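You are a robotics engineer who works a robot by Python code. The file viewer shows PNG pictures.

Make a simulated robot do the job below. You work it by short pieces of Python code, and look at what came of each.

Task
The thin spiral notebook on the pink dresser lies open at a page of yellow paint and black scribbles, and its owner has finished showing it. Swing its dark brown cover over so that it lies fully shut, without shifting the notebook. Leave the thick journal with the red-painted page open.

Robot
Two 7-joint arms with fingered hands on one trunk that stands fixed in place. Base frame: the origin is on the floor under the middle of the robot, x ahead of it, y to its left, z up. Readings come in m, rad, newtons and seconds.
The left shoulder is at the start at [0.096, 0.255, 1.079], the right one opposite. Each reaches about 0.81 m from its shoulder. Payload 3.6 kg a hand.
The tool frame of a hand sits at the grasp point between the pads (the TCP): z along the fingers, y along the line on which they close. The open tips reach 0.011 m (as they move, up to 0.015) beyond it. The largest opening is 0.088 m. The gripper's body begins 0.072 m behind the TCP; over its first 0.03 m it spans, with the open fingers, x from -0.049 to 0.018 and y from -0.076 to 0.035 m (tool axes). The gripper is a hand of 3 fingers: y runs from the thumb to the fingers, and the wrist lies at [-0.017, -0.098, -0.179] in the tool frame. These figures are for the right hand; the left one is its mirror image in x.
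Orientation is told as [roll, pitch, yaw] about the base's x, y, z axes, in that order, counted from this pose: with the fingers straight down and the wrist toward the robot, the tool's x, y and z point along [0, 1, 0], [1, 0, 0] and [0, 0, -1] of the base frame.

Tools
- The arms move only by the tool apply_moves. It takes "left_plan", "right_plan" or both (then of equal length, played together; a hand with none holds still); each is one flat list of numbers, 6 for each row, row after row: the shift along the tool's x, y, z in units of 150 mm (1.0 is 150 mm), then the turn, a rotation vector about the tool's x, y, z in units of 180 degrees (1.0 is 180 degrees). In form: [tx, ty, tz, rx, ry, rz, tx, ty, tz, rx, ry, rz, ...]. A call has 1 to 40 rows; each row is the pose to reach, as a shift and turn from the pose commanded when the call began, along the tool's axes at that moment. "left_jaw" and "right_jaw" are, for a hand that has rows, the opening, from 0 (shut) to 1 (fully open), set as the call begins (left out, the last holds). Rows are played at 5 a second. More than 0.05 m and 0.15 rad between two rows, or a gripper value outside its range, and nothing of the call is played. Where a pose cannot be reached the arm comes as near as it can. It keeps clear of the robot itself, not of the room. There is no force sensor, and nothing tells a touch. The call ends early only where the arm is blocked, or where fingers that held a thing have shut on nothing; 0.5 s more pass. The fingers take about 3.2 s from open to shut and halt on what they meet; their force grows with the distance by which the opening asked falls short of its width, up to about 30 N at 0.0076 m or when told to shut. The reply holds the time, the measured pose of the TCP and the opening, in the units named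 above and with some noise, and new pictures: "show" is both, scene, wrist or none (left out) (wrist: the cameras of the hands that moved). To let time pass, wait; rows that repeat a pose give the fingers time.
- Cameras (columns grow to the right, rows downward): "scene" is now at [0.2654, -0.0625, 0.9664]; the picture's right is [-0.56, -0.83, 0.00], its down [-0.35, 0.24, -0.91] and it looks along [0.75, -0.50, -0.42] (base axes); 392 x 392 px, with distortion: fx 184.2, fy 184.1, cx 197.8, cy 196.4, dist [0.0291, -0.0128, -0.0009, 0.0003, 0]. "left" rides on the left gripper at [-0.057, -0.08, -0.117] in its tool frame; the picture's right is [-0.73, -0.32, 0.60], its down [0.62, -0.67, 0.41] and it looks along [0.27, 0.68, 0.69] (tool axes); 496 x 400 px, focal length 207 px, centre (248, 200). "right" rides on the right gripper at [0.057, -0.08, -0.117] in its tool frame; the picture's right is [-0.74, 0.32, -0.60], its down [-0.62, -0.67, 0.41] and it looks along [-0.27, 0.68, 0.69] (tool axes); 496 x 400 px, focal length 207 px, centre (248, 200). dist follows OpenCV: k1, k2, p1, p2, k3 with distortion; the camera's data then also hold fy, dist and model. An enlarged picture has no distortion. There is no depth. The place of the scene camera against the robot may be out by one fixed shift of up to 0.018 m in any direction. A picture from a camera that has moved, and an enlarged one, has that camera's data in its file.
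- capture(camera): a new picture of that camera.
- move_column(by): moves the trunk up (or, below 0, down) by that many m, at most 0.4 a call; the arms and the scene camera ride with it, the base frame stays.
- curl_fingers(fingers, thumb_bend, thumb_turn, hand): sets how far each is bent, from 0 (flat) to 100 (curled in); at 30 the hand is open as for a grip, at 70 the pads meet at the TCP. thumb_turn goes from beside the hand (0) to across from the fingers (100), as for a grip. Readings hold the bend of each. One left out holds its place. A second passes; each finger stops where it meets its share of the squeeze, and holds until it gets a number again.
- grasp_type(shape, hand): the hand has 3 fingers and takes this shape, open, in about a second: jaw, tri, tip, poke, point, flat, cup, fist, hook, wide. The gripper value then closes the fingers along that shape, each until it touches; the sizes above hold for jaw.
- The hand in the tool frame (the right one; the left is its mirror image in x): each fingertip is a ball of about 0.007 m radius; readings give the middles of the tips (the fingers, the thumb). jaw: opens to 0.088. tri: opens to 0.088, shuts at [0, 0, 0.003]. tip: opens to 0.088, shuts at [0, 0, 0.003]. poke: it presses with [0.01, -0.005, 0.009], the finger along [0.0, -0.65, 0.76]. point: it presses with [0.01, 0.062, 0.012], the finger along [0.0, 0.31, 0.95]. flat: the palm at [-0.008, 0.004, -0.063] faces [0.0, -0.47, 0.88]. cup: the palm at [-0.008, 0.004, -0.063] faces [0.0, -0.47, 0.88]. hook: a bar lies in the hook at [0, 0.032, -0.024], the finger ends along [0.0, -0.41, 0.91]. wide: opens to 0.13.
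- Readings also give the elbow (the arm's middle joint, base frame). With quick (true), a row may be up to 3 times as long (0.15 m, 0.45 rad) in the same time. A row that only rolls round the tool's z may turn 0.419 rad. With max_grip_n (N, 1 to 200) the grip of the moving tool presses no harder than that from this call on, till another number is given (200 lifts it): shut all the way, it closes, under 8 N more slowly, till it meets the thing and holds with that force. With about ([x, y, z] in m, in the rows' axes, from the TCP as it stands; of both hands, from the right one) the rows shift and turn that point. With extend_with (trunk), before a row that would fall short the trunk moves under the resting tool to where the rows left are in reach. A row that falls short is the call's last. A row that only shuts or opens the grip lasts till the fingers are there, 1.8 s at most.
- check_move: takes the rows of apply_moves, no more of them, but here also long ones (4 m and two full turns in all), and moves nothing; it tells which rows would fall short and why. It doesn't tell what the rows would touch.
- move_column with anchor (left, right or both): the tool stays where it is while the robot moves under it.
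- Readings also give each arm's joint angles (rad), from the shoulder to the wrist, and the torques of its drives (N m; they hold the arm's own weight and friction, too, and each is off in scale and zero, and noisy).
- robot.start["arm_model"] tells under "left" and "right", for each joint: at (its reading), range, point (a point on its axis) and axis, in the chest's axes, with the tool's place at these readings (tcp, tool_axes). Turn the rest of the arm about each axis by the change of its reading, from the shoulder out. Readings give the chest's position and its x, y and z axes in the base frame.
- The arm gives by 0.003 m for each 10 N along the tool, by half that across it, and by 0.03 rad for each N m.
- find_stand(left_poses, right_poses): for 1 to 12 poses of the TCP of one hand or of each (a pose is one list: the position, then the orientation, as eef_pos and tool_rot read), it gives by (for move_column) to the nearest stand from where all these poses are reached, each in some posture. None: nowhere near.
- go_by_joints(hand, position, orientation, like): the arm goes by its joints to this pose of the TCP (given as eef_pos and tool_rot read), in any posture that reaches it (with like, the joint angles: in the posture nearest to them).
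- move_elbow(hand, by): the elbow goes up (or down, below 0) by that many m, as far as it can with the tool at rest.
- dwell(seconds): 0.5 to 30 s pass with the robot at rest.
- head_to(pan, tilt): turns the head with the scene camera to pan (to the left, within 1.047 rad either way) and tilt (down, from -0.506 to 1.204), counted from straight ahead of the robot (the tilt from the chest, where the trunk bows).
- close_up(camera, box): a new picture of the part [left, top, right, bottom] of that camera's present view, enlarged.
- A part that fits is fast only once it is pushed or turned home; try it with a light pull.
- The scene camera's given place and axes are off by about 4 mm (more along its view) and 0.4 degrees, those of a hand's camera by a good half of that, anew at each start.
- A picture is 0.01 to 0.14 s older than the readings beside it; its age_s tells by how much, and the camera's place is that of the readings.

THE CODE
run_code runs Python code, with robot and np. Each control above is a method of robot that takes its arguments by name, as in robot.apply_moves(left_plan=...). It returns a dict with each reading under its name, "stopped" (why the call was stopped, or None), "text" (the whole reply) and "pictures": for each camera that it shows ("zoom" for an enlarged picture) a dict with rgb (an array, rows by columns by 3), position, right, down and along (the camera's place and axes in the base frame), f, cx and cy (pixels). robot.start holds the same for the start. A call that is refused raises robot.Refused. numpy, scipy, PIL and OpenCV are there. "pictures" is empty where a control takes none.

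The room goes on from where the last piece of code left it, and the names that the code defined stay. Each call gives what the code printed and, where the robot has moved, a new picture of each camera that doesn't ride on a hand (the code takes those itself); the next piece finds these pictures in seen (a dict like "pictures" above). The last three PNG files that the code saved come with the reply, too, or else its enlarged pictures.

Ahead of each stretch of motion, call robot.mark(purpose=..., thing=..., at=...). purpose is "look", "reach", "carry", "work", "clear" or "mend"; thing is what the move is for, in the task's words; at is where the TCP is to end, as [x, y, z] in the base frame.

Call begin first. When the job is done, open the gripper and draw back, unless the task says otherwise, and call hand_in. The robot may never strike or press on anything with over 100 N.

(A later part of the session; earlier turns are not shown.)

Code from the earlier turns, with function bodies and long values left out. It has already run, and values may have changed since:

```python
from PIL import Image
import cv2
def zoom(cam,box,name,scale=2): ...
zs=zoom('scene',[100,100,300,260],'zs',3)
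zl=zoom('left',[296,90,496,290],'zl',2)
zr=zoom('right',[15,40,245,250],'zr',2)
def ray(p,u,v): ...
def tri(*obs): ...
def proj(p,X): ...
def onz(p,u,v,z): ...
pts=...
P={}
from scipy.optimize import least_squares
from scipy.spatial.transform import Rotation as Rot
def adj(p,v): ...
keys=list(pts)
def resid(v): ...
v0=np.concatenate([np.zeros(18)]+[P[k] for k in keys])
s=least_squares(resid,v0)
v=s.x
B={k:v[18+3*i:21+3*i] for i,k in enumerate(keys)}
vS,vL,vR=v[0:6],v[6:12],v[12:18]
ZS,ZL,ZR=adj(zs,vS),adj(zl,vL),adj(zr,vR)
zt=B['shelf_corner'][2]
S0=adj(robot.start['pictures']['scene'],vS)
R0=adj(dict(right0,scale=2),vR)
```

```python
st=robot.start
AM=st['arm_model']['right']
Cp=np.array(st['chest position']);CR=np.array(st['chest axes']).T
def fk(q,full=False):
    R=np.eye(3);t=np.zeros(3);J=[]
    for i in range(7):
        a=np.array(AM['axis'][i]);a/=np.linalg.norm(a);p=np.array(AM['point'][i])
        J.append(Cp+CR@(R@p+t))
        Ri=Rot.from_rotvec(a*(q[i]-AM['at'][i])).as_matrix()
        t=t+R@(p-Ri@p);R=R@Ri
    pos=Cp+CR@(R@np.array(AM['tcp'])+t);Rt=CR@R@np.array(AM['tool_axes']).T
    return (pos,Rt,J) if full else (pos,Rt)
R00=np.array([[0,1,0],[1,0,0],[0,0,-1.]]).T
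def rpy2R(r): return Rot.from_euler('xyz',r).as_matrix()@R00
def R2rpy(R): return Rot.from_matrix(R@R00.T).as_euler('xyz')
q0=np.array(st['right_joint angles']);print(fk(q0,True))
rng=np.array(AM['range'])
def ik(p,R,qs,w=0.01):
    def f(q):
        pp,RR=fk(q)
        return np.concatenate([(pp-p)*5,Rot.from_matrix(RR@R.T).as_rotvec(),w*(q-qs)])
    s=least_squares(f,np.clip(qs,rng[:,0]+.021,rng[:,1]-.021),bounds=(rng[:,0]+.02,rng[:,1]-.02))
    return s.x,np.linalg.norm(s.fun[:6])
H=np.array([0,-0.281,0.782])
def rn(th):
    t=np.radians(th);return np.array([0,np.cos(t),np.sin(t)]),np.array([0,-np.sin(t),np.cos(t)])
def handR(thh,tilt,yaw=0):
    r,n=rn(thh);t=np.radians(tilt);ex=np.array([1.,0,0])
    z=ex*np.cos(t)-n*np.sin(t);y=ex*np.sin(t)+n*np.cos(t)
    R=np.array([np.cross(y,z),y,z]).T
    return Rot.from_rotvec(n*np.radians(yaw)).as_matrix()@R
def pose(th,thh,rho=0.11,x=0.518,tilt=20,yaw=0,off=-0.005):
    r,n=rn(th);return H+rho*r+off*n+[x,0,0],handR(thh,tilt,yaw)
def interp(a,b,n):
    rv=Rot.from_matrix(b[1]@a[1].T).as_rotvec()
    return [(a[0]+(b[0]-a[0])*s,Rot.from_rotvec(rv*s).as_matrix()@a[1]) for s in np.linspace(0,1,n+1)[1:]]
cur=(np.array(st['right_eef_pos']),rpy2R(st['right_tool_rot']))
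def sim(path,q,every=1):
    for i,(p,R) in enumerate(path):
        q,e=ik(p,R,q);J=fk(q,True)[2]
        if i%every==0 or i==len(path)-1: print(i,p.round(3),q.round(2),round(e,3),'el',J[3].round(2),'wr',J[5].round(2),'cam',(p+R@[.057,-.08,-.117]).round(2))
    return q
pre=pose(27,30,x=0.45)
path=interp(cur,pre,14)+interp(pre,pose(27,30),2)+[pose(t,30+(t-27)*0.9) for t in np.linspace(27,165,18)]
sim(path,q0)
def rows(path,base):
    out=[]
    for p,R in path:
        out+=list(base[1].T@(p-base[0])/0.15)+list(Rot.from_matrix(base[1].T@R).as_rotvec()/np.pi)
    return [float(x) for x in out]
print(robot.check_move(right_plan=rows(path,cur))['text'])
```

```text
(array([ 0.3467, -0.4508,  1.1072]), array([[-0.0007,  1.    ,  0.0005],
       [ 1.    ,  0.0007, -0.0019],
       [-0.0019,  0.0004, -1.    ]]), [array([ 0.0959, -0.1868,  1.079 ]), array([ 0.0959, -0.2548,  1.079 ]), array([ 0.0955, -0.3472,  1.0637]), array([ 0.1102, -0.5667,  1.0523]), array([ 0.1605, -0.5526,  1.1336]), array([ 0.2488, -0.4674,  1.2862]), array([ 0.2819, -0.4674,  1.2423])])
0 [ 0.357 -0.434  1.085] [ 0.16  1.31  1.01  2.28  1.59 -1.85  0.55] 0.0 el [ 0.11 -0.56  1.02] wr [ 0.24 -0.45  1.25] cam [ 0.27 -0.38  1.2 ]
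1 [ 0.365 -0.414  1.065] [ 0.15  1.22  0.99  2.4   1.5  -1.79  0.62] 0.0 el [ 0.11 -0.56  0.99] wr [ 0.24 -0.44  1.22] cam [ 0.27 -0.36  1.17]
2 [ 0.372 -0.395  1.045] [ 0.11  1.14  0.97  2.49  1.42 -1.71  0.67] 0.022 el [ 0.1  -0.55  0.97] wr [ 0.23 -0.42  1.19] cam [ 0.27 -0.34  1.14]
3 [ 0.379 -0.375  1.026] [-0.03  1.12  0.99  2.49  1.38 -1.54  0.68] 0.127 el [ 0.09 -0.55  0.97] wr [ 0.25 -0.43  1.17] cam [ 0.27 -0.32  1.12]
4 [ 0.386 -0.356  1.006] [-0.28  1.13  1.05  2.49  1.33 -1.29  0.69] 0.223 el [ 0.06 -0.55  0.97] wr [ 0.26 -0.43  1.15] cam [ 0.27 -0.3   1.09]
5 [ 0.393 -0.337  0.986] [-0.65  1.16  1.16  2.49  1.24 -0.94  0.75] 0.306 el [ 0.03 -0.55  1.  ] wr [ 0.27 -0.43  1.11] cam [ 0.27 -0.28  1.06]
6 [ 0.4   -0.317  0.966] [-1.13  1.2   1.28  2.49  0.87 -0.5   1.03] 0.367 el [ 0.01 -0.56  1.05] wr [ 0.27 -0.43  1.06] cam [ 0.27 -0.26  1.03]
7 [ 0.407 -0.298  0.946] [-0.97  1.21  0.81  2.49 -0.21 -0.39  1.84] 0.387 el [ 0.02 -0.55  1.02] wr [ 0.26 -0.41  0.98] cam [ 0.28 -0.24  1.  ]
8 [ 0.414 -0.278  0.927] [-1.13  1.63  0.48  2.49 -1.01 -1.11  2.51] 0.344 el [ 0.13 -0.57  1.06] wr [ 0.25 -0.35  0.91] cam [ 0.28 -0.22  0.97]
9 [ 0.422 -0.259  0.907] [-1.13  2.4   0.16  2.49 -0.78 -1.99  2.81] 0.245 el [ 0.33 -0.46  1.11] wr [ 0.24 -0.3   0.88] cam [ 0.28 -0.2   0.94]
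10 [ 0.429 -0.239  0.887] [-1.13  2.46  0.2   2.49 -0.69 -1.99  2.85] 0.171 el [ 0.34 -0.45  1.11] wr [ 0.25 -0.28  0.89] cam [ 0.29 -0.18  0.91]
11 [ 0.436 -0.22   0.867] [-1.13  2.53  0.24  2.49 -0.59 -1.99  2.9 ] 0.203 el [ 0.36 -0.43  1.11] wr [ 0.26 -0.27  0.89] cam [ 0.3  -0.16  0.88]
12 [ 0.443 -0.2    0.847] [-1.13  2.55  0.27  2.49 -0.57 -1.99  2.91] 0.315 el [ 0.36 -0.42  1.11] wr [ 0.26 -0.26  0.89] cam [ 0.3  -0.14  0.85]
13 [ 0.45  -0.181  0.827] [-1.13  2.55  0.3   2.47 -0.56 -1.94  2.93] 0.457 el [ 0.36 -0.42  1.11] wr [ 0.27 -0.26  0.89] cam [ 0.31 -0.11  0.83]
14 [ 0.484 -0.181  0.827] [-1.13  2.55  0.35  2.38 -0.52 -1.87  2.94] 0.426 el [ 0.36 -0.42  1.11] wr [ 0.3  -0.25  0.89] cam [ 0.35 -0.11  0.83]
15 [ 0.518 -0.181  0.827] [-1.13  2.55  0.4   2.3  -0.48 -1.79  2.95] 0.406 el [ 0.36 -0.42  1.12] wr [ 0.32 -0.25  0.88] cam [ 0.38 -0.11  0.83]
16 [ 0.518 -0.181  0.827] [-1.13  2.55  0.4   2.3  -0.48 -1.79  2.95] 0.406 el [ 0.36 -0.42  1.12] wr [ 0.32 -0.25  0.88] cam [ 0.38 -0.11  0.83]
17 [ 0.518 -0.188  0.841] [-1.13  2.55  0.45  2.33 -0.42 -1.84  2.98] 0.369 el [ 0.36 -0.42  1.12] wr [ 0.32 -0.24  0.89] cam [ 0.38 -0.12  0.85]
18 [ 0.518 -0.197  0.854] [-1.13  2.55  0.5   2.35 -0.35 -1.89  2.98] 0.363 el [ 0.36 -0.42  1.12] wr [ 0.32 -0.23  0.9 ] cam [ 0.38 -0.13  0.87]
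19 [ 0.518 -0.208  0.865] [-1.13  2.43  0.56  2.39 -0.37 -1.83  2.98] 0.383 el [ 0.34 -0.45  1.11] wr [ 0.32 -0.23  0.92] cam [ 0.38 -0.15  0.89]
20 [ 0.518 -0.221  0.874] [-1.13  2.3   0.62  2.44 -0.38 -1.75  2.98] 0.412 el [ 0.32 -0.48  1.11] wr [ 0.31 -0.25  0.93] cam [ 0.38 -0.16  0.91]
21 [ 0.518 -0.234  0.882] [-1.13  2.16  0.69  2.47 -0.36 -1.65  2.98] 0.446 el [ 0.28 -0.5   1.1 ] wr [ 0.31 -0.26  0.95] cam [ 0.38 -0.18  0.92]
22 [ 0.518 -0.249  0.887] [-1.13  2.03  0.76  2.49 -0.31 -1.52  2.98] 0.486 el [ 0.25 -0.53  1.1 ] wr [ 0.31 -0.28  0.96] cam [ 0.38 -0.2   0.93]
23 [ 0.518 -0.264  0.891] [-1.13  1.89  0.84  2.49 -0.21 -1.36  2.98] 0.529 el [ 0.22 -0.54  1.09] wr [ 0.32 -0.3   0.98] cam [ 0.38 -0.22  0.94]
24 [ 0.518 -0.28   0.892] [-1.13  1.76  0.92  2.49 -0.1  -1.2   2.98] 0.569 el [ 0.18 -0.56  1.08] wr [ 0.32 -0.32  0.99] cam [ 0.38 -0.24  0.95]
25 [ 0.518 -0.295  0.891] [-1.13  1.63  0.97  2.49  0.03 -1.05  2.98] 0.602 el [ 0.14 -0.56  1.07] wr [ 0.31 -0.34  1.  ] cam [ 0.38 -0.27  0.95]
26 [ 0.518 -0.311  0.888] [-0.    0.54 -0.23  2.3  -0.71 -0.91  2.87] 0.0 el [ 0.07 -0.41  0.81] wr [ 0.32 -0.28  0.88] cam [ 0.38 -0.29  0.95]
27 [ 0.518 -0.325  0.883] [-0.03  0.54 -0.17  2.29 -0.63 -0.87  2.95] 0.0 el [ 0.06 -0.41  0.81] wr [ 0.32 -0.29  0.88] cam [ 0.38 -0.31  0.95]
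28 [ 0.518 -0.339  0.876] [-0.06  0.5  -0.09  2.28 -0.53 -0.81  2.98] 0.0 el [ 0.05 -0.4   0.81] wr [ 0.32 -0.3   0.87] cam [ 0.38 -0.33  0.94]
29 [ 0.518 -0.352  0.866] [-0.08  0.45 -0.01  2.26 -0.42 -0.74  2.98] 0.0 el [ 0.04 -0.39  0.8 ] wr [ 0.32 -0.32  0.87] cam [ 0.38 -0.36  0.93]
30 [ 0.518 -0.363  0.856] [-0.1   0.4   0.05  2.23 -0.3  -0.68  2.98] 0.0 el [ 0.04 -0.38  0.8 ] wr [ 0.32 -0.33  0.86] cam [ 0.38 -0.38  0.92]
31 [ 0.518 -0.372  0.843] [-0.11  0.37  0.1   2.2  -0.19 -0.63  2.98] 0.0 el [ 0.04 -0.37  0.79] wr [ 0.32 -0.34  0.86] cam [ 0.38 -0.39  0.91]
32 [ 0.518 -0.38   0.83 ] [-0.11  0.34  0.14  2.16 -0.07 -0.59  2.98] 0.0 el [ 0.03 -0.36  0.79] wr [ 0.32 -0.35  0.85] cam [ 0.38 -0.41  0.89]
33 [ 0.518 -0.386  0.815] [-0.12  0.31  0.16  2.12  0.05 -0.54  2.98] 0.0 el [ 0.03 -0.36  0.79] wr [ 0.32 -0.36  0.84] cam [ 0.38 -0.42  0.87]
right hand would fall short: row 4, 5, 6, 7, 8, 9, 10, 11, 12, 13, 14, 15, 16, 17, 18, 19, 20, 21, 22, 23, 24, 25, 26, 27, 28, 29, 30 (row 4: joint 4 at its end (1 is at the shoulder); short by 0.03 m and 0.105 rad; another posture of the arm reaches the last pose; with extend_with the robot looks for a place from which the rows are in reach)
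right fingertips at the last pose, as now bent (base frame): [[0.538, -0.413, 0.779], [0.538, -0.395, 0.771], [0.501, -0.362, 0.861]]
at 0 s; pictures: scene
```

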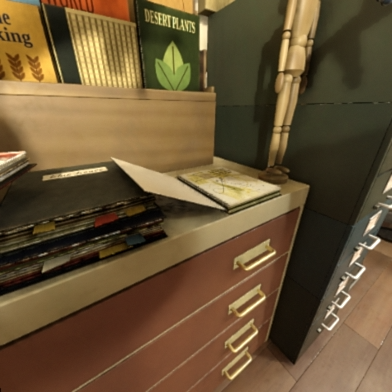

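```python
for tilt,yaw in [(20,0),(20,20),(10,0),(10,20),(30,20)]:
    print('tilt,yaw',tilt,yaw)
    pre=pose(27,35,x=0.455,tilt=tilt,yaw=yaw)
    sols=[]
    for seed in [[0,.5,0,2.3,-1,-.9,2],[0,.8,.5,2.3,-1,-.9,2],[0,.9,.6,2.3,1,-.9,0],[0,.5,0,2.3,2,.9,-1]]:
        q=np.array(seed,float)
        for _ in range(2): q,e=ik(*pre,q)
        print('  ',q.round(2),round(e,3),fk(q,True)[2][3].round(2)); sols.append(q)
    sim([pose(t,35+(t-27)*0.85,tilt=tilt,yaw=yaw) for t in np.linspace(27,165,19)],sols[1],3)
```

```text
tilt,yaw 20 0
   [-0.1   0.41 -0.61  2.16 -1.65 -0.89  2.27] 0.0 [ 0.03 -0.37  0.79]
   [-0.12  0.38 -0.58  2.16 -1.67 -0.85  2.27] 0.0 [ 0.03 -0.36  0.79]
   [-0.33 -0.16 -0.17  2.16  0.68  0.28 -0.31] 0.0 [-0.04 -0.2   0.8 ]
   [-0.11  0.4  -0.59  2.16  1.48  0.87 -0.87] 0.0 [ 0.03 -0.36  0.79]
0 [ 0.518 -0.181  0.827] [ 0.06  0.32 -0.54  2.02 -1.56 -0.78  2.23] 0.0 el [ 0.08 -0.34  0.78] wr [ 0.32 -0.18  0.79] cam [ 0.38 -0.11  0.83]
3 [ 0.518 -0.206  0.863] [ 0.03  0.3  -0.44  2.15 -1.32 -0.79  2.31] 0.0 el [ 0.07 -0.34  0.78] wr [ 0.32 -0.19  0.83] cam [ 0.38 -0.14  0.89]
6 [ 0.518 -0.244  0.886] [ 0.01  0.31 -0.32  2.25 -1.05 -0.8   2.41] 0.0 el [ 0.07 -0.34  0.78] wr [ 0.32 -0.22  0.86] cam [ 0.38 -0.19  0.93]
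9 [ 0.518 -0.288  0.892] [-0.02  0.33 -0.18  2.3  -0.78 -0.8   2.56] 0.0 el [ 0.06 -0.35  0.78] wr [ 0.32 -0.26  0.88] cam [ 0.38 -0.26  0.95]
12 [ 0.518 -0.33   0.881] [-0.06  0.35 -0.04  2.29 -0.51 -0.75  2.75] 0.0 el [ 0.05 -0.36  0.79] wr [ 0.32 -0.3   0.88] cam [ 0.38 -0.32  0.95]
15 [ 0.518 -0.365  0.854] [-0.1   0.36  0.07  2.22 -0.26 -0.66  2.92] 0.0 el [ 0.04 -0.37  0.79] wr [ 0.32 -0.33  0.86] cam [ 0.38 -0.38  0.92]
18 [ 0.518 -0.386  0.815] [-0.12  0.32  0.16  2.12  0.02 -0.54  2.98] 0.0 el [ 0.03 -0.36  0.79] wr [ 0.32 -0.36  0.83] cam [ 0.38 -0.42  0.87]
tilt,yaw 20 20
   [ 0.05  0.68 -0.74  2.02 -1.91 -0.93  2.8 ] 0.0 [ 0.08 -0.44  0.82]
   [ 0.01  0.65 -0.68  2.02 -1.95 -0.89  2.82] 0.0 [ 0.07 -0.43  0.82]
   [-0.2   0.29 -0.29  2.02  0.62  0.53  0.1 ] 0.0 [ 0.   -0.33  0.79]
   [ 0.03  0.67 -0.71  2.02  1.21  0.91 -0.33] 0.0 [ 0.07 -0.43  0.82]
0 [ 0.518 -0.181  0.827] [ 0.18  0.58 -0.67  1.87 -1.9  -0.8   2.86] 0.0 el [ 0.11 -0.41  0.81] wr [ 0.33 -0.23  0.75] cam [ 0.37 -0.16  0.8 ]
3 [ 0.518 -0.206  0.863] [ 0.35  0.73 -0.9   1.95 -1.59 -1.11  2.98] 0.009 el [ 0.15 -0.45  0.84] wr [ 0.33 -0.23  0.78] cam [ 0.37 -0.17  0.85]
6 [ 0.518 -0.244  0.886] [ 0.    0.31 -0.3   2.1  -1.57 -0.62  2.98] 0.096 el [ 0.06 -0.34  0.78] wr [ 0.33 -0.23  0.82] cam [ 0.37 -0.21  0.88]
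9 [ 0.518 -0.288  0.892] [ 0.   -0.38  0.27  2.06 -0.78  0.16  2.23] 0.002 el [ 0.07 -0.15  0.79] wr [ 0.33 -0.25  0.81] cam [ 0.37 -0.25  0.9 ]
12 [ 0.518 -0.33   0.881] [ 0.01 -0.33  0.28  2.07 -0.61 -0.03  2.41] 0.0 el [ 0.07 -0.16  0.78] wr [ 0.33 -0.27  0.81] cam [ 0.37 -0.3   0.9 ]
15 [ 0.518 -0.365  0.854] [ 0.02 -0.29  0.31  2.06 -0.42 -0.18  2.58] 0.0 el [ 0.07 -0.17  0.78] wr [ 0.33 -0.28  0.81] cam [ 0.37 -0.34  0.88]
18 [ 0.518 -0.386  0.815] [ 0.03 -0.27  0.34  2.03 -0.23 -0.3   2.72] 0.0 el [ 0.07 -0.18  0.78] wr [ 0.33 -0.3   0.8 ] cam [ 0.37 -0.38  0.85]
tilt,yaw 10 0
   [-0.02  0.39 -0.7   2.02 -1.85 -1.09  2.42] 0.0 [ 0.05 -0.36  0.79]
   [-0.05  0.36 -0.66  2.02 -1.88 -1.04  2.43] 0.0 [ 0.04 -0.35  0.78]
   [-0.28 -0.13 -0.24  2.02  0.6   0.57 -0.24] 0.0 [-0.02 -0.21  0.79]
   [-0.04  0.37 -0.67  2.02  1.27  1.06 -0.72] 0.0 [ 0.05 -0.35  0.78]
0 [ 0.518 -0.181  0.827] [ 0.11  0.3  -0.61  1.88 -1.8  -0.97  2.43] 0.0 el [ 0.09 -0.33  0.77] wr [ 0.32 -0.16  0.76] cam [ 0.39 -0.1   0.81]
3 [ 0.518 -0.206  0.863] [ 0.08  0.26 -0.52  2.04 -1.57 -0.96  2.47] 0.0 el [ 0.08 -0.32  0.77] wr [ 0.32 -0.16  0.81] cam [ 0.39 -0.13  0.88]
6 [ 0.518 -0.244  0.886] [ 0.06  0.23 -0.41  2.18 -1.29 -0.96  2.52] 0.0 el [ 0.08 -0.32  0.77] wr [ 0.32 -0.19  0.85] cam [ 0.39 -0.17  0.92]
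9 [ 0.518 -0.288  0.892] [ 0.04  0.24 -0.27  2.27 -0.97 -0.98  2.59] 0.0 el [ 0.07 -0.32  0.77] wr [ 0.32 -0.22  0.88] cam [ 0.39 -0.23  0.95]
12 [ 0.518 -0.33   0.881] [ 0.01  0.26 -0.11  2.31 -0.64 -0.98  2.72] 0.0 el [ 0.07 -0.33  0.78] wr [ 0.32 -0.26  0.89] cam [ 0.39 -0.3   0.96]
15 [ 0.518 -0.365  0.854] [-0.02  0.28  0.04  2.28 -0.32 -0.94  2.86] 0.0 el [ 0.06 -0.34  0.78] wr [ 0.32 -0.31  0.89] cam [ 0.39 -0.36  0.94]
18 [ 0.518 -0.386  0.815] [-0.06  0.29  0.14  2.2  -0.02 -0.84  2.98] 0.0 el [ 0.05 -0.35  0.78] wr [ 0.32 -0.34  0.87] cam [ 0.39 -0.41  0.89]
tilt,yaw 10 20
   [ 0.1   0.6  -0.8   1.89 -2.03 -1.13  2.87] 0.0 [ 0.09 -0.41  0.81]
   [ 0.06  0.56 -0.74  1.89 -2.07 -1.08  2.89] 0.0 [ 0.08 -0.4   0.8 ]
   [-0.16  0.2  -0.32  1.89  0.53  0.76  0.14] 0.0 [ 0.01 -0.31  0.78]
   [ 0.08  0.58 -0.77  1.89  1.09  1.1  -0.26] 0.0 [ 0.08 -0.41  0.81]
0 [ 0.518 -0.181  0.827] [ 0.22  0.5  -0.72  1.74 -2.03 -1.01  2.94] 0.0 el [ 0.12 -0.39  0.8 ] wr [ 0.34 -0.21  0.73] cam [ 0.38 -0.14  0.78]
3 [ 0.518 -0.206  0.863] [ 0.49  0.68 -1.09  1.86 -1.59 -1.39  2.98] 0.009 el [ 0.18 -0.43  0.83] wr [ 0.34 -0.2   0.76] cam [ 0.38 -0.15  0.84]
6 [ 0.518 -0.244  0.886] [ 0.13  0.4  -0.53  2.04 -1.57 -1.03  2.98] 0.1 el [ 0.1  -0.36  0.79] wr [ 0.34 -0.2   0.81] cam [ 0.38 -0.19  0.88]
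9 [ 0.518 -0.288  0.892] [-0.02 -0.32  0.09  2.13 -1.57 -0.24  2.98] 0.089 el [ 0.06 -0.16  0.78] wr [ 0.34 -0.22  0.84] cam [ 0.38 -0.23  0.91]
12 [ 0.518 -0.33   0.881] [ 0.02 -0.38  0.2   2.1  -1.27 -0.25  2.98] 0.004 el [ 0.07 -0.14  0.79] wr [ 0.34 -0.24  0.83] cam [ 0.38 -0.28  0.91]
15 [ 0.518 -0.365  0.854] [ 0.02 -0.24  0.18  2.12 -0.84 -0.49  2.97] 0.0 el [ 0.07 -0.19  0.77] wr [ 0.34 -0.26  0.84] cam [ 0.38 -0.33  0.9 ]
18 [ 0.518 -0.386  0.815] [ 0.04 -0.22  0.25  2.11 -0.49 -0.61  2.98] 0.0 el [ 0.07 -0.19  0.77] wr [ 0.34 -0.28  0.83] cam [ 0.38 -0.37  0.87]
tilt,yaw 30 20
   [-0.01  0.75 -0.64  2.13 -1.75 -0.72  2.71] 0.0 [ 0.07 -0.45  0.84]
   [-0.04  0.71 -0.59  2.13 -1.79 -0.68  2.72] 0.0 [ 0.06 -0.45  0.83]
   [-0.23  0.35 -0.24  2.13  0.74  0.3   0.03] 0.0 [-0.   -0.35  0.8 ]
   [-0.03  0.73 -0.62  2.13  1.37  0.7  -0.42] 0.0 [ 0.06 -0.45  0.84]
0 [ 0.518 -0.181  0.827] [ 0.14  0.64 -0.59  1.98 -1.72 -0.58  2.74] 0.0 el [ 0.1  -0.43  0.82] wr [ 0.33 -0.25  0.78] cam [ 0.37 -0.17  0.82]
3 [ 0.518 -0.206  0.863] [ 0.19  0.73 -0.66  2.03 -1.58 -0.78  2.98] 0.006 el [ 0.12 -0.45  0.84] wr [ 0.33 -0.26  0.8 ] cam [ 0.37 -0.19  0.86]
6 [ 0.518 -0.244  0.886] [-0.06  0.17 -0.06  2.12 -1.57 -0.17  2.98] 0.079 el [ 0.04 -0.3   0.77] wr [ 0.33 -0.27  0.82] cam [ 0.37 -0.23  0.89]
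9 [ 0.518 -0.288  0.892] [-0.01 -0.23  0.27  2.05 -1.13  0.23  2.7 ] 0.0 el [ 0.06 -0.19  0.77] wr [ 0.33 -0.29  0.81] cam [ 0.37 -0.28  0.9 ]
12 [ 0.518 -0.33   0.881] [-0.01 -0.18  0.29  2.02 -0.98  0.11  2.92] 0.0 el [ 0.06 -0.21  0.77] wr [ 0.33 -0.3   0.8 ] cam [ 0.37 -0.32  0.89]
15 [ 0.518 -0.365  0.854] [-0.01 -0.15  0.3   1.98 -0.69  0.01  2.98] 0.0 el [ 0.06 -0.22  0.77] wr [ 0.33 -0.31  0.79] cam [ 0.37 -0.36  0.86]
18 [ 0.518 -0.386  0.815] [-0.01 -0.15  0.31  1.92 -0.37 -0.06  2.98] 0.0 el [ 0.06 -0.22  0.77] wr [ 0.33 -0.31  0.77] cam [ 0.37 -0.39  0.83]
at 0 s; pictures: none, as the robot has not moved
```

```python
tilt,yaw=15,10
pre=pose(27,33,x=0.445,tilt=tilt,yaw=yaw)
qp=np.array([-0.03,0.55,-0.68,2.08,1.3,1.0,-0.6])
for _ in range(2): qp,e=ik(*pre,qp)
print(qp,e)
jp=[]
for s_ in np.linspace(0,1,21)[1:]:
    q=q0+(qp-q0)*s_;p,R,J=fk(q,True);jp.append((p,R))
    print(round(s_,2),p.round(3),R2rpy(R).round(2),'tips',(p+R@[0,.06,.01]).round(3),(p+R@[0,-.06,.01]).round(3),'el',J[3].round(2))
sw=[pose(t,33+(t-27)*0.82,tilt=tilt,yaw=yaw) for t in np.linspace(27,165,16)]
sim(sw,qp,3)
print(robot.check_move(right_plan=rows(jp+interp(pre,sw[0],3)+sw[1:],cur))['text'])
```

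```text
[-0.0306  0.5545 -0.7095  2.0552  1.2675  1.0005 -0.5724] 7.77620360968706e-09
0.05 [ 0.375 -0.44   1.089] [ 0.06 -0.05  0.07] tips [ 0.435 -0.435  1.082] [ 0.316 -0.444  1.076] el [ 0.11 -0.56  1.04]
0.1 [ 0.401 -0.428  1.07 ] [ 0.11 -0.11  0.13] tips [ 0.461 -0.419  1.066] [ 0.343 -0.435  1.054] el [ 0.11 -0.56  1.02]
0.15 [ 0.425 -0.416  1.051] [ 0.16 -0.17  0.18] tips [ 0.485 -0.403  1.051] [ 0.369 -0.425  1.031] el [ 0.11 -0.56  1.01]
0.2 [ 0.447 -0.402  1.032] [ 0.21 -0.24  0.22] tips [ 0.506 -0.387  1.036] [ 0.392 -0.413  1.008] el [ 0.11 -0.56  0.99]
0.25 [ 0.467 -0.388  1.013] [ 0.25 -0.32  0.25] tips [ 0.524 -0.371  1.022] [ 0.414 -0.399  0.985] el [ 0.11 -0.55  0.98]
0.3 [ 0.484 -0.374  0.994] [ 0.29 -0.4   0.26] tips [ 0.54  -0.356  1.008] [ 0.433 -0.384  0.962] el [ 0.11 -0.55  0.96]
0.35 [ 0.498 -0.359  0.976] [ 0.33 -0.48  0.26] tips [ 0.553 -0.34   0.995] [ 0.45  -0.368  0.94 ] el [ 0.11 -0.54  0.95]
0.4 [ 0.51  -0.343  0.958] [ 0.38 -0.56  0.25] tips [ 0.563 -0.326  0.982] [ 0.465 -0.351  0.918] el [ 0.11 -0.53  0.93]
0.45 [ 0.52  -0.328  0.941] [ 0.42 -0.64  0.23] tips [ 0.571 -0.312  0.97 ] [ 0.477 -0.333  0.898] el [ 0.11 -0.52  0.92]
0.5 [ 0.526 -0.312  0.926] [ 0.47 -0.72  0.18] tips [ 0.575 -0.298  0.958] [ 0.487 -0.315  0.879] el [ 0.1  -0.52  0.91]
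0.55 [ 0.53  -0.296  0.911] [ 0.52 -0.8   0.13] tips [ 0.577 -0.285  0.947] [ 0.494 -0.296  0.862] el [ 0.1  -0.51  0.89]
0.6 [ 0.531 -0.281  0.897] [ 0.59 -0.86  0.05] tips [ 0.576 -0.273  0.937] [ 0.498 -0.277  0.846] el [ 0.1  -0.5   0.88]
0.65 [ 0.529 -0.266  0.884] [ 0.66 -0.92 -0.05] tips [ 0.572 -0.262  0.927] [ 0.5   -0.258  0.831] el [ 0.09 -0.49  0.87]
0.7 [ 0.525 -0.251  0.872] [ 0.75 -0.97 -0.17] tips [ 0.565 -0.251  0.918] [ 0.499 -0.24   0.819] el [ 0.09 -0.48  0.86]
0.75 [ 0.518 -0.237  0.862] [ 0.86 -1.01 -0.31] tips [ 0.556 -0.242  0.91 ] [ 0.495 -0.222  0.808] el [ 0.08 -0.47  0.85]
0.8 [ 0.508 -0.224  0.853] [ 0.97 -1.04 -0.47] tips [ 0.544 -0.233  0.902] [ 0.489 -0.205  0.799] el [ 0.08 -0.45  0.84]
0.85 [ 0.496 -0.212  0.845] [ 1.09 -1.04 -0.64] tips [ 0.529 -0.225  0.895] [ 0.48  -0.189  0.791] el [ 0.07 -0.44  0.83]
0.9 [ 0.481 -0.2    0.838] [ 1.19 -1.04 -0.8 ] tips [ 0.512 -0.218  0.888] [ 0.469 -0.174  0.785] el [ 0.07 -0.43  0.82]
0.95 [ 0.464 -0.19   0.832] [ 1.28 -1.02 -0.95] tips [ 0.492 -0.212  0.882] [ 0.455 -0.161  0.78 ] el [ 0.06 -0.42  0.81]
1.0 [ 0.445 -0.181  0.827] [ 1.34 -0.99 -1.09] tips [ 0.47  -0.207  0.876] [ 0.439 -0.149  0.776] el [ 0.05 -0.4   0.81]
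0 [ 0.518 -0.181  0.827] [ 0.16  0.48 -0.67  1.9   1.35  0.9  -0.56] 0.0 el [ 0.11 -0.38  0.79] wr [ 0.33 -0.2   0.76] cam [ 0.38 -0.13  0.81]
3 [ 0.518 -0.213  0.869] [ 0.12  0.46 -0.57  2.03  1.56  0.92 -0.41] 0.0 el [ 0.1  -0.38  0.79] wr [ 0.33 -0.2   0.8 ] cam [ 0.38 -0.16  0.87]
6 [ 0.518 -0.261  0.89 ] [ 0.07  0.45 -0.44  2.14  1.8   0.93 -0.24] 0.0 el [ 0.09 -0.38  0.79] wr [ 0.33 -0.22  0.83] cam [ 0.38 -0.21  0.91]
9 [ 0.518 -0.314  0.887] [ 0.02  0.46 -0.29  2.19  2.06  0.92 -0.03] 0.0 el [ 0.07 -0.38  0.79] wr [ 0.33 -0.26  0.85] cam [ 0.38 -0.27  0.93]
12 [ 0.518 -0.359  0.86 ] [-0.04  0.45 -0.15  2.18  2.31  0.85  0.19] 0.0 el [ 0.06 -0.39  0.8 ] wr [ 0.33 -0.29  0.84] cam [ 0.38 -0.34  0.91]
15 [ 0.518 -0.386  0.815] [-0.08  0.42 -0.06  2.11  2.55  0.75  0.4 ] 0.0 el [ 0.05 -0.38  0.8 ] wr [ 0.33 -0.32  0.83] cam [ 0.38 -0.39  0.87]
every row is in reach
right fingertips at the last pose, as now bent (base frame): [[0.532, -0.421, 0.784], [0.536, -0.405, 0.773], [0.506, -0.354, 0.857]]
at 0 s; pictures: scene
```

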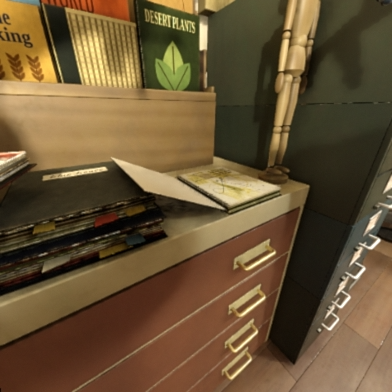

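```python
pre=pose(27,33,x=0.455,tilt=tilt,yaw=yaw)
qp,e=ik(*pre,qp)
jp=[]
N=20
for k in range(1,N+1):
    u=k/N; s_=0.5*u+0.5*(3*u*u-2*u**3)
    ql=q0+(qp-q0)*s_;p,R=fk(ql)
    pd=p.copy();pd[0]=cur[0][0]+(pre[0][0]-cur[0][0])*(1-(1-s_)**3)
    pd[1:]+=(cur[0]-fk(q0)[0])[1:]*(1-s_)
    f=lambda a:np.concatenate([(fk(np.r_[a,ql[4:]])[0]-pd)*10,0.02*(a-ql[:4])])
    q=np.r_[least_squares(f,ql[:4]).x,ql[4:]];p,R,J=fk(q,True);jp.append((pd,R))
    print(k,pd.round(3),q.round(2),'tips',(p+R@[0,.05,.01]).round(3),(p+R@[0,-.05,.01]).round(3),'el',J[3].round(2))
jp[-1]=pre
def steps(path,base):
    a=[base]+list(path)
    return max(np.linalg.norm(b[0]-c[0]) for b,c in zip(a,a[1:])),max(Rot.from_matrix(b[1].T@c[1]).magnitude() for b,c in zip(a,a[1:]))
print(steps(jp,cur))
print(robot.check_move(right_plan=rows(jp+interp(pre,sw[0],3)+sw[1:],cur))['text'])
```

```text
1 [ 0.359 -0.447  1.095] [ 0.15  1.33  1.03  2.17  1.65 -1.85  0.45] tips [ 0.41  -0.445  1.088] [ 0.31  -0.448  1.082] el [ 0.11 -0.56  1.03]
2 [ 0.369 -0.44   1.082] [ 0.1   1.24  1.06  2.21  1.63 -1.74  0.41] tips [ 0.42  -0.435  1.079] [ 0.321 -0.441  1.064] el [ 0.1  -0.56  1.  ]
3 [ 0.38  -0.43   1.066] [ 0.04  1.15  1.07  2.25  1.62 -1.62  0.37] tips [ 0.431 -0.423  1.069] [ 0.334 -0.432  1.045] el [ 0.09 -0.55  0.97]
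4 [ 0.391 -0.418  1.049] [-0.02  1.07  1.06  2.28  1.6  -1.49  0.32] tips [ 0.441 -0.41   1.056] [ 0.347 -0.421  1.024] el [ 0.08 -0.54  0.95]
5 [ 0.402 -0.404  1.03 ] [-0.09  0.99  1.02  2.32  1.58 -1.34  0.27] tips [ 0.451 -0.395  1.041] [ 0.36  -0.407  1.002] el [ 0.07 -0.53  0.93]
6 [ 0.412 -0.389  1.01 ] [-0.16  0.92  0.96  2.35  1.56 -1.18  0.21] tips [ 0.46  -0.379  1.024] [ 0.372 -0.391  0.979] el [ 0.05 -0.52  0.91]
7 [ 0.421 -0.372  0.989] [-0.22  0.86  0.88  2.36  1.54 -1.01  0.15] tips [ 0.468 -0.362  1.007] [ 0.383 -0.373  0.955] el [ 0.04 -0.51  0.9 ]
8 [ 0.43  -0.354  0.968] [-0.28  0.82  0.78  2.38  1.52 -0.83  0.09] tips [ 0.475 -0.345  0.99 ] [ 0.394 -0.354  0.932] el [ 0.02 -0.5   0.89]
9 [ 0.436 -0.335  0.947] [-0.32  0.78  0.67  2.38  1.49 -0.65  0.02] tips [ 0.48  -0.327  0.972] [ 0.403 -0.333  0.909] el [ 0.01 -0.49  0.89]
10 [ 0.442 -0.316  0.928] [-0.35  0.77  0.53  2.37  1.47 -0.47 -0.05] tips [ 0.484 -0.31   0.955] [ 0.411 -0.311  0.888] el [ 0.   -0.48  0.88]
11 [ 0.446 -0.297  0.909] [-0.37  0.77  0.39  2.36  1.45 -0.29 -0.11] tips [ 0.487 -0.292  0.94 ] [ 0.417 -0.289  0.868] el [ 0.   -0.48  0.88]
12 [ 0.449 -0.278  0.893] [-0.36  0.78  0.23  2.34  1.42 -0.11 -0.18] tips [ 0.489 -0.275  0.925] [ 0.423 -0.268  0.85 ] el [ 0.   -0.48  0.88]
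13 [ 0.452 -0.26   0.878] [-0.33  0.8   0.07  2.31  1.4   0.06 -0.24] tips [ 0.489 -0.259  0.913] [ 0.428 -0.249  0.835] el [ 0.01 -0.48  0.88]
14 [ 0.453 -0.243  0.866] [-0.28  0.81 -0.09  2.28  1.38  0.23 -0.3 ] tips [ 0.489 -0.245  0.902] [ 0.432 -0.23   0.821] el [ 0.02 -0.48  0.87]
15 [ 0.454 -0.228  0.855] [-0.22  0.79 -0.25  2.24  1.36  0.39 -0.36] tips [ 0.488 -0.233  0.893] [ 0.436 -0.212  0.81 ] el [ 0.03 -0.47  0.86]
16 [ 0.455 -0.215  0.846] [-0.16  0.75 -0.38  2.2   1.34  0.54 -0.41] tips [ 0.486 -0.224  0.886] [ 0.44  -0.196  0.802] el [ 0.04 -0.46  0.85]
17 [ 0.455 -0.204  0.84 ] [-0.11  0.69 -0.49  2.15  1.32  0.68 -0.46] tips [ 0.484 -0.217  0.88 ] [ 0.443 -0.181  0.795] el [ 0.04 -0.44  0.83]
18 [ 0.455 -0.194  0.834] [-0.07  0.63 -0.58  2.11  1.31  0.8  -0.5 ] tips [ 0.481 -0.211  0.875] [ 0.447 -0.17   0.79 ] el [ 0.05 -0.43  0.82]
19 [ 0.455 -0.187  0.83 ] [-0.04  0.58 -0.65  2.07  1.29  0.9  -0.54] tips [ 0.479 -0.206  0.871] [ 0.449 -0.16   0.787] el [ 0.06 -0.41  0.81]
20 [ 0.455 -0.181  0.827] [-0.01  0.54 -0.7   2.04  1.28  0.99 -0.57] tips [ 0.477 -0.202  0.868] [ 0.452 -0.153  0.784] el [ 0.06 -0.4   0.8 ]
(np.float64(0.028850465411301363), 0.11663959697620285)
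every row is in reach
right fingertips at the last pose, as now bent (base frame): [[0.532, -0.421, 0.784], [0.536, -0.405, 0.773], [0.506, -0.354, 0.857]]
at 0 s; pictures: scene
```

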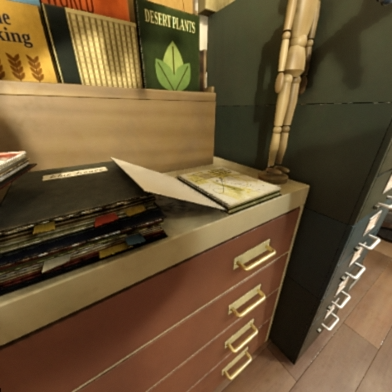

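```python
robot.mark(purpose='reach',thing="the spiral notebook's dark brown cover",at=[float(x) for x in sw[0][0]])
r=robot.apply_moves(right_plan=rows(jp,cur),right_jaw=0.33,max_grip_n=4,show='both')
print(r['text']);cmd=pre;r1=r
w1=dict(r['pictures']['right'],scale=2);Image.fromarray(w1['rgb']).resize((992,800),Image.LANCZOS).save('w1.png')
s1=zoom('scene',[100,130,300,330],'s1',3)
```

```text
t: 6.5
left_eef_pos: [0.474, -0.0558, 1.178]
left_tool_rot: [0.001, 0.003, -0.002]
left_grip_width: 0.0876
left_shape: jaw
left_bend: [30.0, 30.0, 97.0]
left_fingertips: [[-0.011, 0.0508, 0.0036], [0.0104, 0.0516, 0.0034], [0.0001, -0.0504, 0.0007]]
left_joint angles: [2.183, -0.051, -1.087, 1.436, 1.244, -2.014, 1.354]
left_joint torques: [12.21, 2.75, 5.0, -0.93, -0.49, 0.13, 0.1]
left_elbow: [0.3769, 0.2136, 1.2159]
right_eef_pos: [0.4562, -0.1783, 0.8284]
right_tool_rot: [1.342, -0.989, -1.09]
right_grip_width: 0.0286
right_shape: jaw
right_bend: [57.0, 57.0, 100.0]
right_fingertips: [[0.0101, 0.022, 0.0037], [-0.0107, 0.0219, 0.0035], [-0.0005, -0.0226, 0.0015]]
right_joint angles: [-0.201, 0.246, -0.391, 2.044, 0.918, 0.656, -0.353]
right_joint torques: [2.31, 1.18, 0.79, 7.23, -0.13, 0.33, 0.09]
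right_elbow: [0.0018, -0.3207, 0.7874]
right joints allow a turn about the tool's z of: [0.524, -3.316]
trunk travel left (down, up): [-0.224, 0.533]
chest position: [0.0797, -0.0002, 1.0831]
chest axes: [[0.9795, 0.0001, -0.2012], [0.0, 1.0, 0.0006], [0.2012, -0.0006, 0.9795]]
head pan, tilt: [-0.59, 0.435]
s1 (392, 392, 3) 363.6 191.7 130.5
at 6 s; pictures: scene, w1.png, s1.png
```

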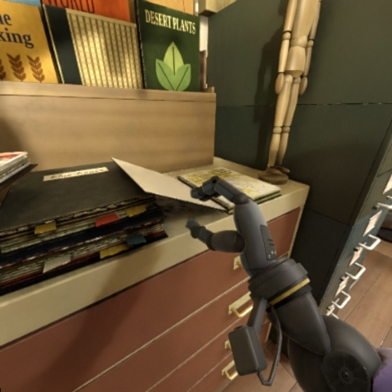

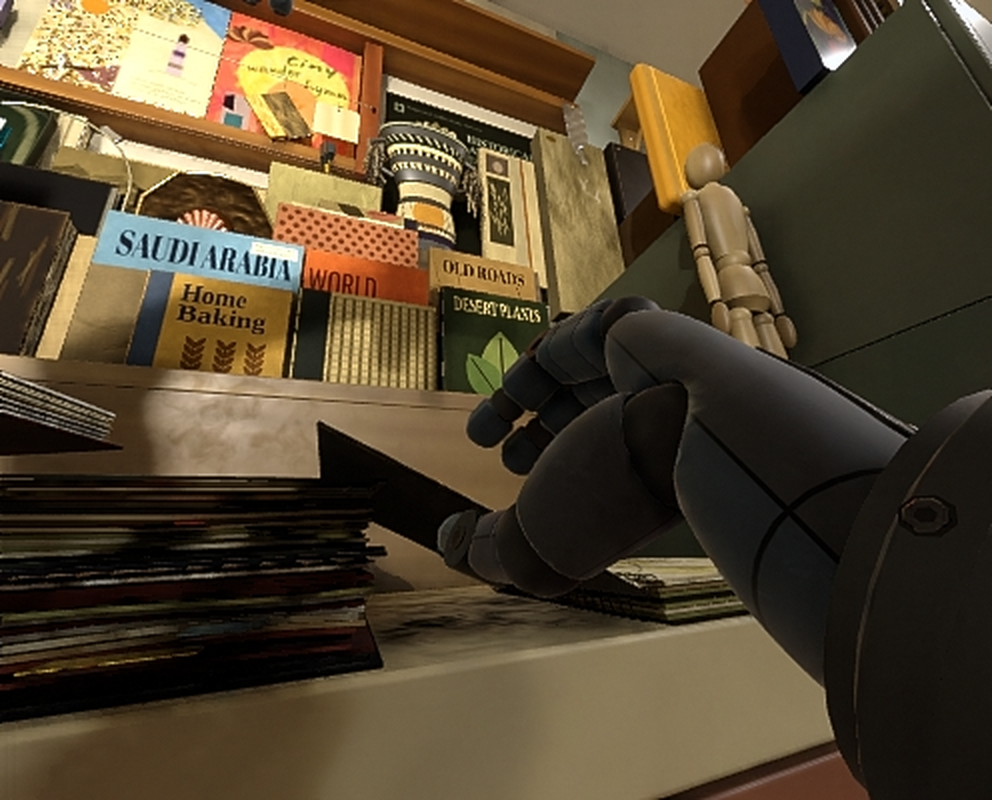

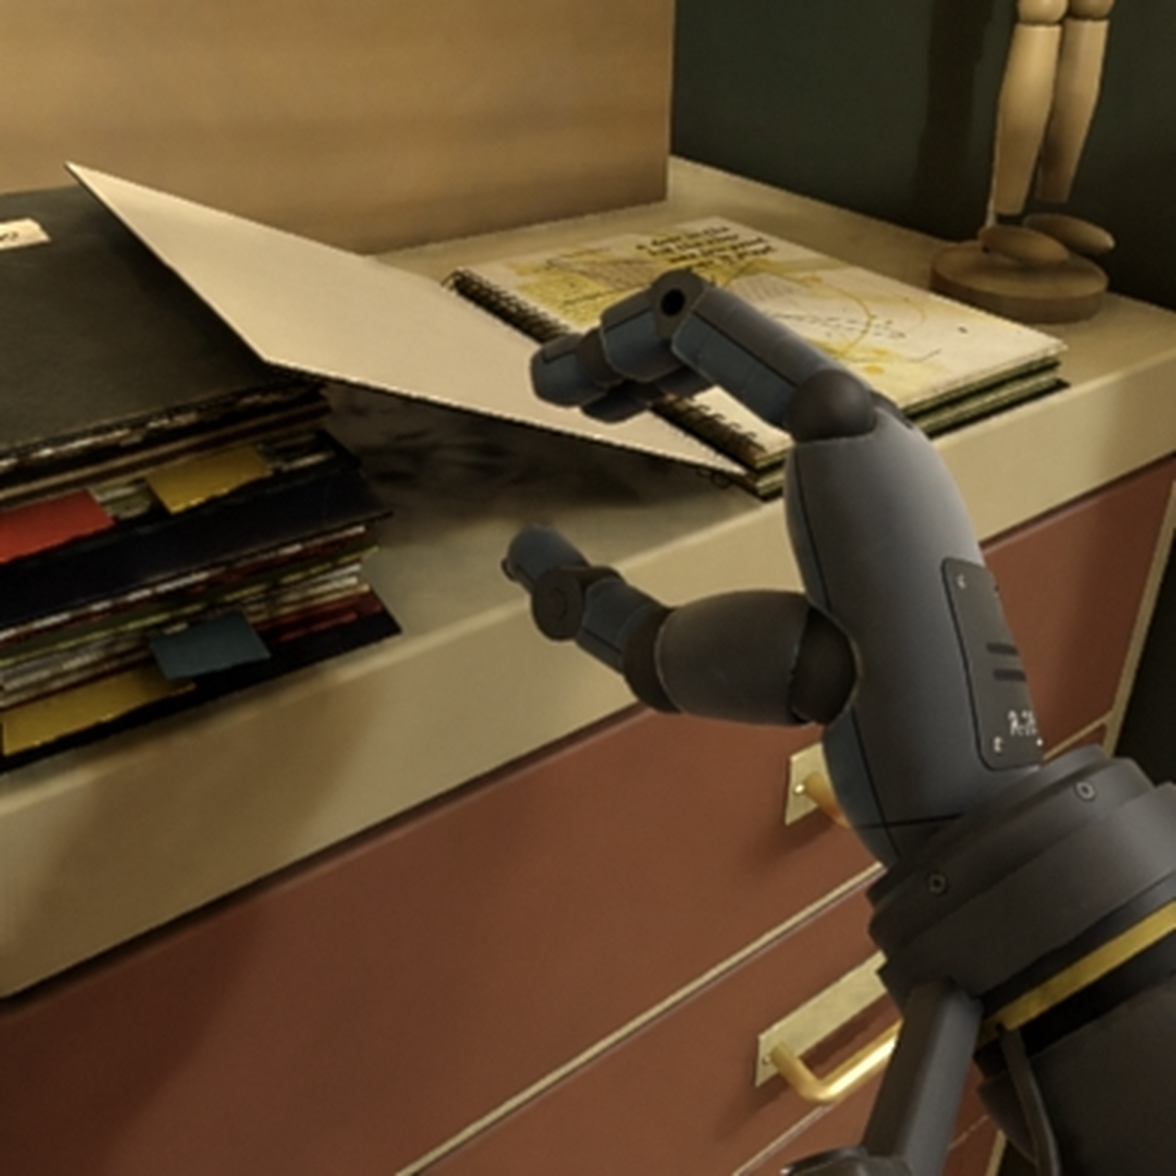

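```python
def meas(r): return np.array(r['right_eef_pos']),rpy2R(r['right_tool_rot'])
m=meas(r1)
for k in ['cov_front_free','album_bot_corner','page_front_h','cov_front_h']:
    print(k,proj(w1,B[k]).round(0),proj(adj(s1,vS),B[k]).round(0))
for t in r1['right_fingertips']:
    X=m[0]+m[1]@t;print('tip',X,proj(w1,X).round(0),proj(adj(s1,vS),X).round(0))
print('free corner',tri((w1,318,422),(ZL,529,686),(ZR,107,197),(ZS,263,650)))
print('album bottom',tri((w1,383,668),(ZS,399,922),(ZR,199,381))[0])
print('album mid',tri((w1,387,551),(ZS,389,804))[0])
def smooth(u): u=np.clip(u,0,1);return u*u*(3-2*u)
def swing(th):
    u=(th-27)/(163-27)
    return pose(th,33+u*(155-33),rho=0.10+0.035*smooth((th-45)/80),x=0.518-0.007*smooth((th-110)/53),tilt=15-30*smooth(u),yaw=10)
g=swing(27)
ths=[27+(163-27)*(0.5*u+0.5*smooth(u)) for u in np.linspace(0,1,29)[1:]]
SW=[swing(t) for t in ths]
print(steps(SW,g))
sim([g]+SW,np.array(r1['right_joint angles']),4)
print(robot.check_move(right_plan=rows(interp(m,g,4)+SW,m))['text'])
for t in ([0.01,.016,.0035],[-.01,.016,.0035],[0,-.017,.002],[0.01,.028,-.01],[0.01,.045,-.025]): print(g[0]+g[1]@t,SW[-1][0]+SW[-1][1]@t)
```

```text
cov_front_free [318. 419.] [267. 360.]
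album_bot_corner [381. 668.] [402. 631.]
page_front_h [665. 582.] [767. 450.]
cov_front_h [653. 594.] [747. 474.]
tip [ 0.4635 -0.1796  0.8517] [478. 425.] [549. 377.]
tip [ 0.467  -0.1968  0.8405] [515. 456.] [598. 396.]
tip [ 0.452  -0.1673  0.8091] [458. 538.] [533. 560.]
free corner (array([ 0.4937, -0.12  ,  0.859 ]), [array([-0.0002,  0.0002,  0.0006]), array([ 0.0005, -0.0002,  0.0001]), array([-0.0001, -0.0001, -0.0002]), array([-0.0002,  0.0002, -0.0006])])
album bottom [ 0.4976 -0.1501  0.7654]
album mid [ 0.4964 -0.1498  0.8063]
(np.float64(0.014027664862073567), 0.10672016390312823)
0 [ 0.518 -0.19   0.823] [-0.01  0.22 -0.35  1.88  0.97  0.59 -0.32] 0.0 el [ 0.06 -0.31  0.77] wr [ 0.33 -0.21  0.75] cam [ 0.38 -0.14  0.8 ]
4 [ 0.518 -0.202  0.843] [-0.03  0.17 -0.31  1.94  1.07  0.59 -0.26] 0.0 el [ 0.05 -0.3   0.77] wr [ 0.33 -0.2   0.77] cam [ 0.38 -0.14  0.83]
8 [ 0.518 -0.225  0.869] [-0.03  0.06 -0.25  2.    1.22  0.6  -0.2 ] 0.0 el [ 0.05 -0.26  0.77] wr [ 0.33 -0.19  0.8 ] cam [ 0.38 -0.16  0.87]
12 [ 0.518 -0.262  0.897] [-0.02 -0.14 -0.15  2.1   1.49  0.62 -0.28] 0.0 el [ 0.06 -0.21  0.77] wr [ 0.34 -0.18  0.84] cam [ 0.39 -0.19  0.92]
16 [ 0.518 -0.315  0.908] [ 0.07 -0.29 -0.04  2.21  1.91  0.77 -0.5 ] 0.0 el [ 0.09 -0.16  0.78] wr [ 0.35 -0.2   0.89] cam [ 0.4  -0.24  0.97]
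20 [ 0.516 -0.364  0.888] [ 0.2  -0.34  0.12  2.27  2.26  1.03 -0.62] 0.0 el [ 0.12 -0.15  0.78] wr [ 0.36 -0.23  0.93] cam [ 0.41 -0.31  0.98]
24 [ 0.512 -0.395  0.855] [ 0.3  -0.35  0.29  2.27  2.54  1.25 -0.65] 0.0 el [ 0.15 -0.16  0.79] wr [ 0.37 -0.28  0.94] cam [ 0.41 -0.36  0.96]
28 [ 0.511 -0.409  0.826] [ 0.35 -0.33  0.43  2.25  2.73  1.36 -0.65] 0.0 el [ 0.17 -0.16  0.79] wr [ 0.37 -0.31  0.94] cam [ 0.41 -0.4   0.94]
every row is in reach
right fingertips at the last pose, as now bent (base frame): [[0.506, -0.427, 0.811], [0.509, -0.409, 0.802], [0.517, -0.401, 0.847]]
[ 0.5237 -0.1882  0.8412] [ 0.5085 -0.4244  0.8155]
[ 0.5271 -0.2047  0.8305] [ 0.512  -0.4065  0.8072]
[ 0.5156 -0.1808  0.8085] [ 0.5172 -0.4029  0.8411]
[ 0.5139 -0.1979  0.8529] [ 0.4926 -0.4252  0.807 ]
[ 0.504  -0.2104  0.869 ] [ 0.474  -0.4276  0.7943]
at 6 s; pictures: scene
```

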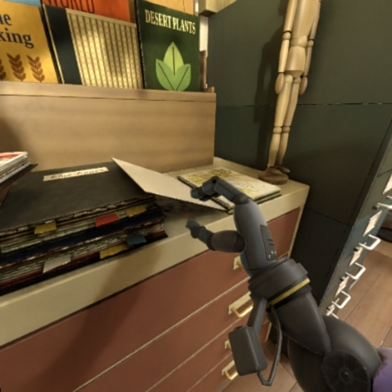

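```python
robot.mark(purpose='reach',thing="the spiral notebook's dark brown cover",at=[float(x) for x in g[0]])
ins=interp(m,g,5)
ins=[(np.r_[p[0],(m[0]+(g[0]-m[0])*(1-(1-(i+1)/5)**2))[1:]],R) for i,(p,R) in enumerate(ins)]
r=robot.apply_moves(right_plan=rows(ins,m),right_jaw=0.22,show='both');r2=r
def brief(r):
    print(r['stopped'],{k:r[k] for k in ['t','right_eef_pos','right_tool_rot','right_grip_width','right_fingertips','right_joint angles','right_elbow']})
brief(r);print(g[0],R2rpy(g[1]))
w2=dict(r['pictures']['right'],scale=2);Image.fromarray(w2['rgb']).resize((992,800),Image.LANCZOS).save('w2.png')
s2=zoom('scene',[100,100,300,300],'s2',3)
print(robot.check_move(right_plan=rows(SW,g))['text'])
```

```text
None {'t': 7.8, 'right_eef_pos': [0.5167, -0.1902, 0.8257], 'right_tool_rot': [1.339, -0.983, -1.09], 'right_grip_width': 0.0203, 'right_fingertips': [[0.0106, 0.0174, 0.0027], [-0.0111, 0.0165, 0.0032], [-0.0003, -0.0183, 0.0028]], 'right_joint angles': [-0.028, 0.215, -0.34, 1.906, 0.967, 0.579, -0.326], 'right_elbow': [0.055, -0.3124, 0.7744]}
[ 0.518  -0.1896  0.8229] [ 1.3406 -0.9874 -1.0898]
s2 (392, 392, 3) 363.4 191.7 188.6
every row is in reach
right fingertips at the last pose, as now bent (base frame): [[0.506, -0.425, 0.815], [0.51, -0.407, 0.807], [0.516, -0.403, 0.843]]
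at 8 s; pictures: scene, w2.png, s2.png
```

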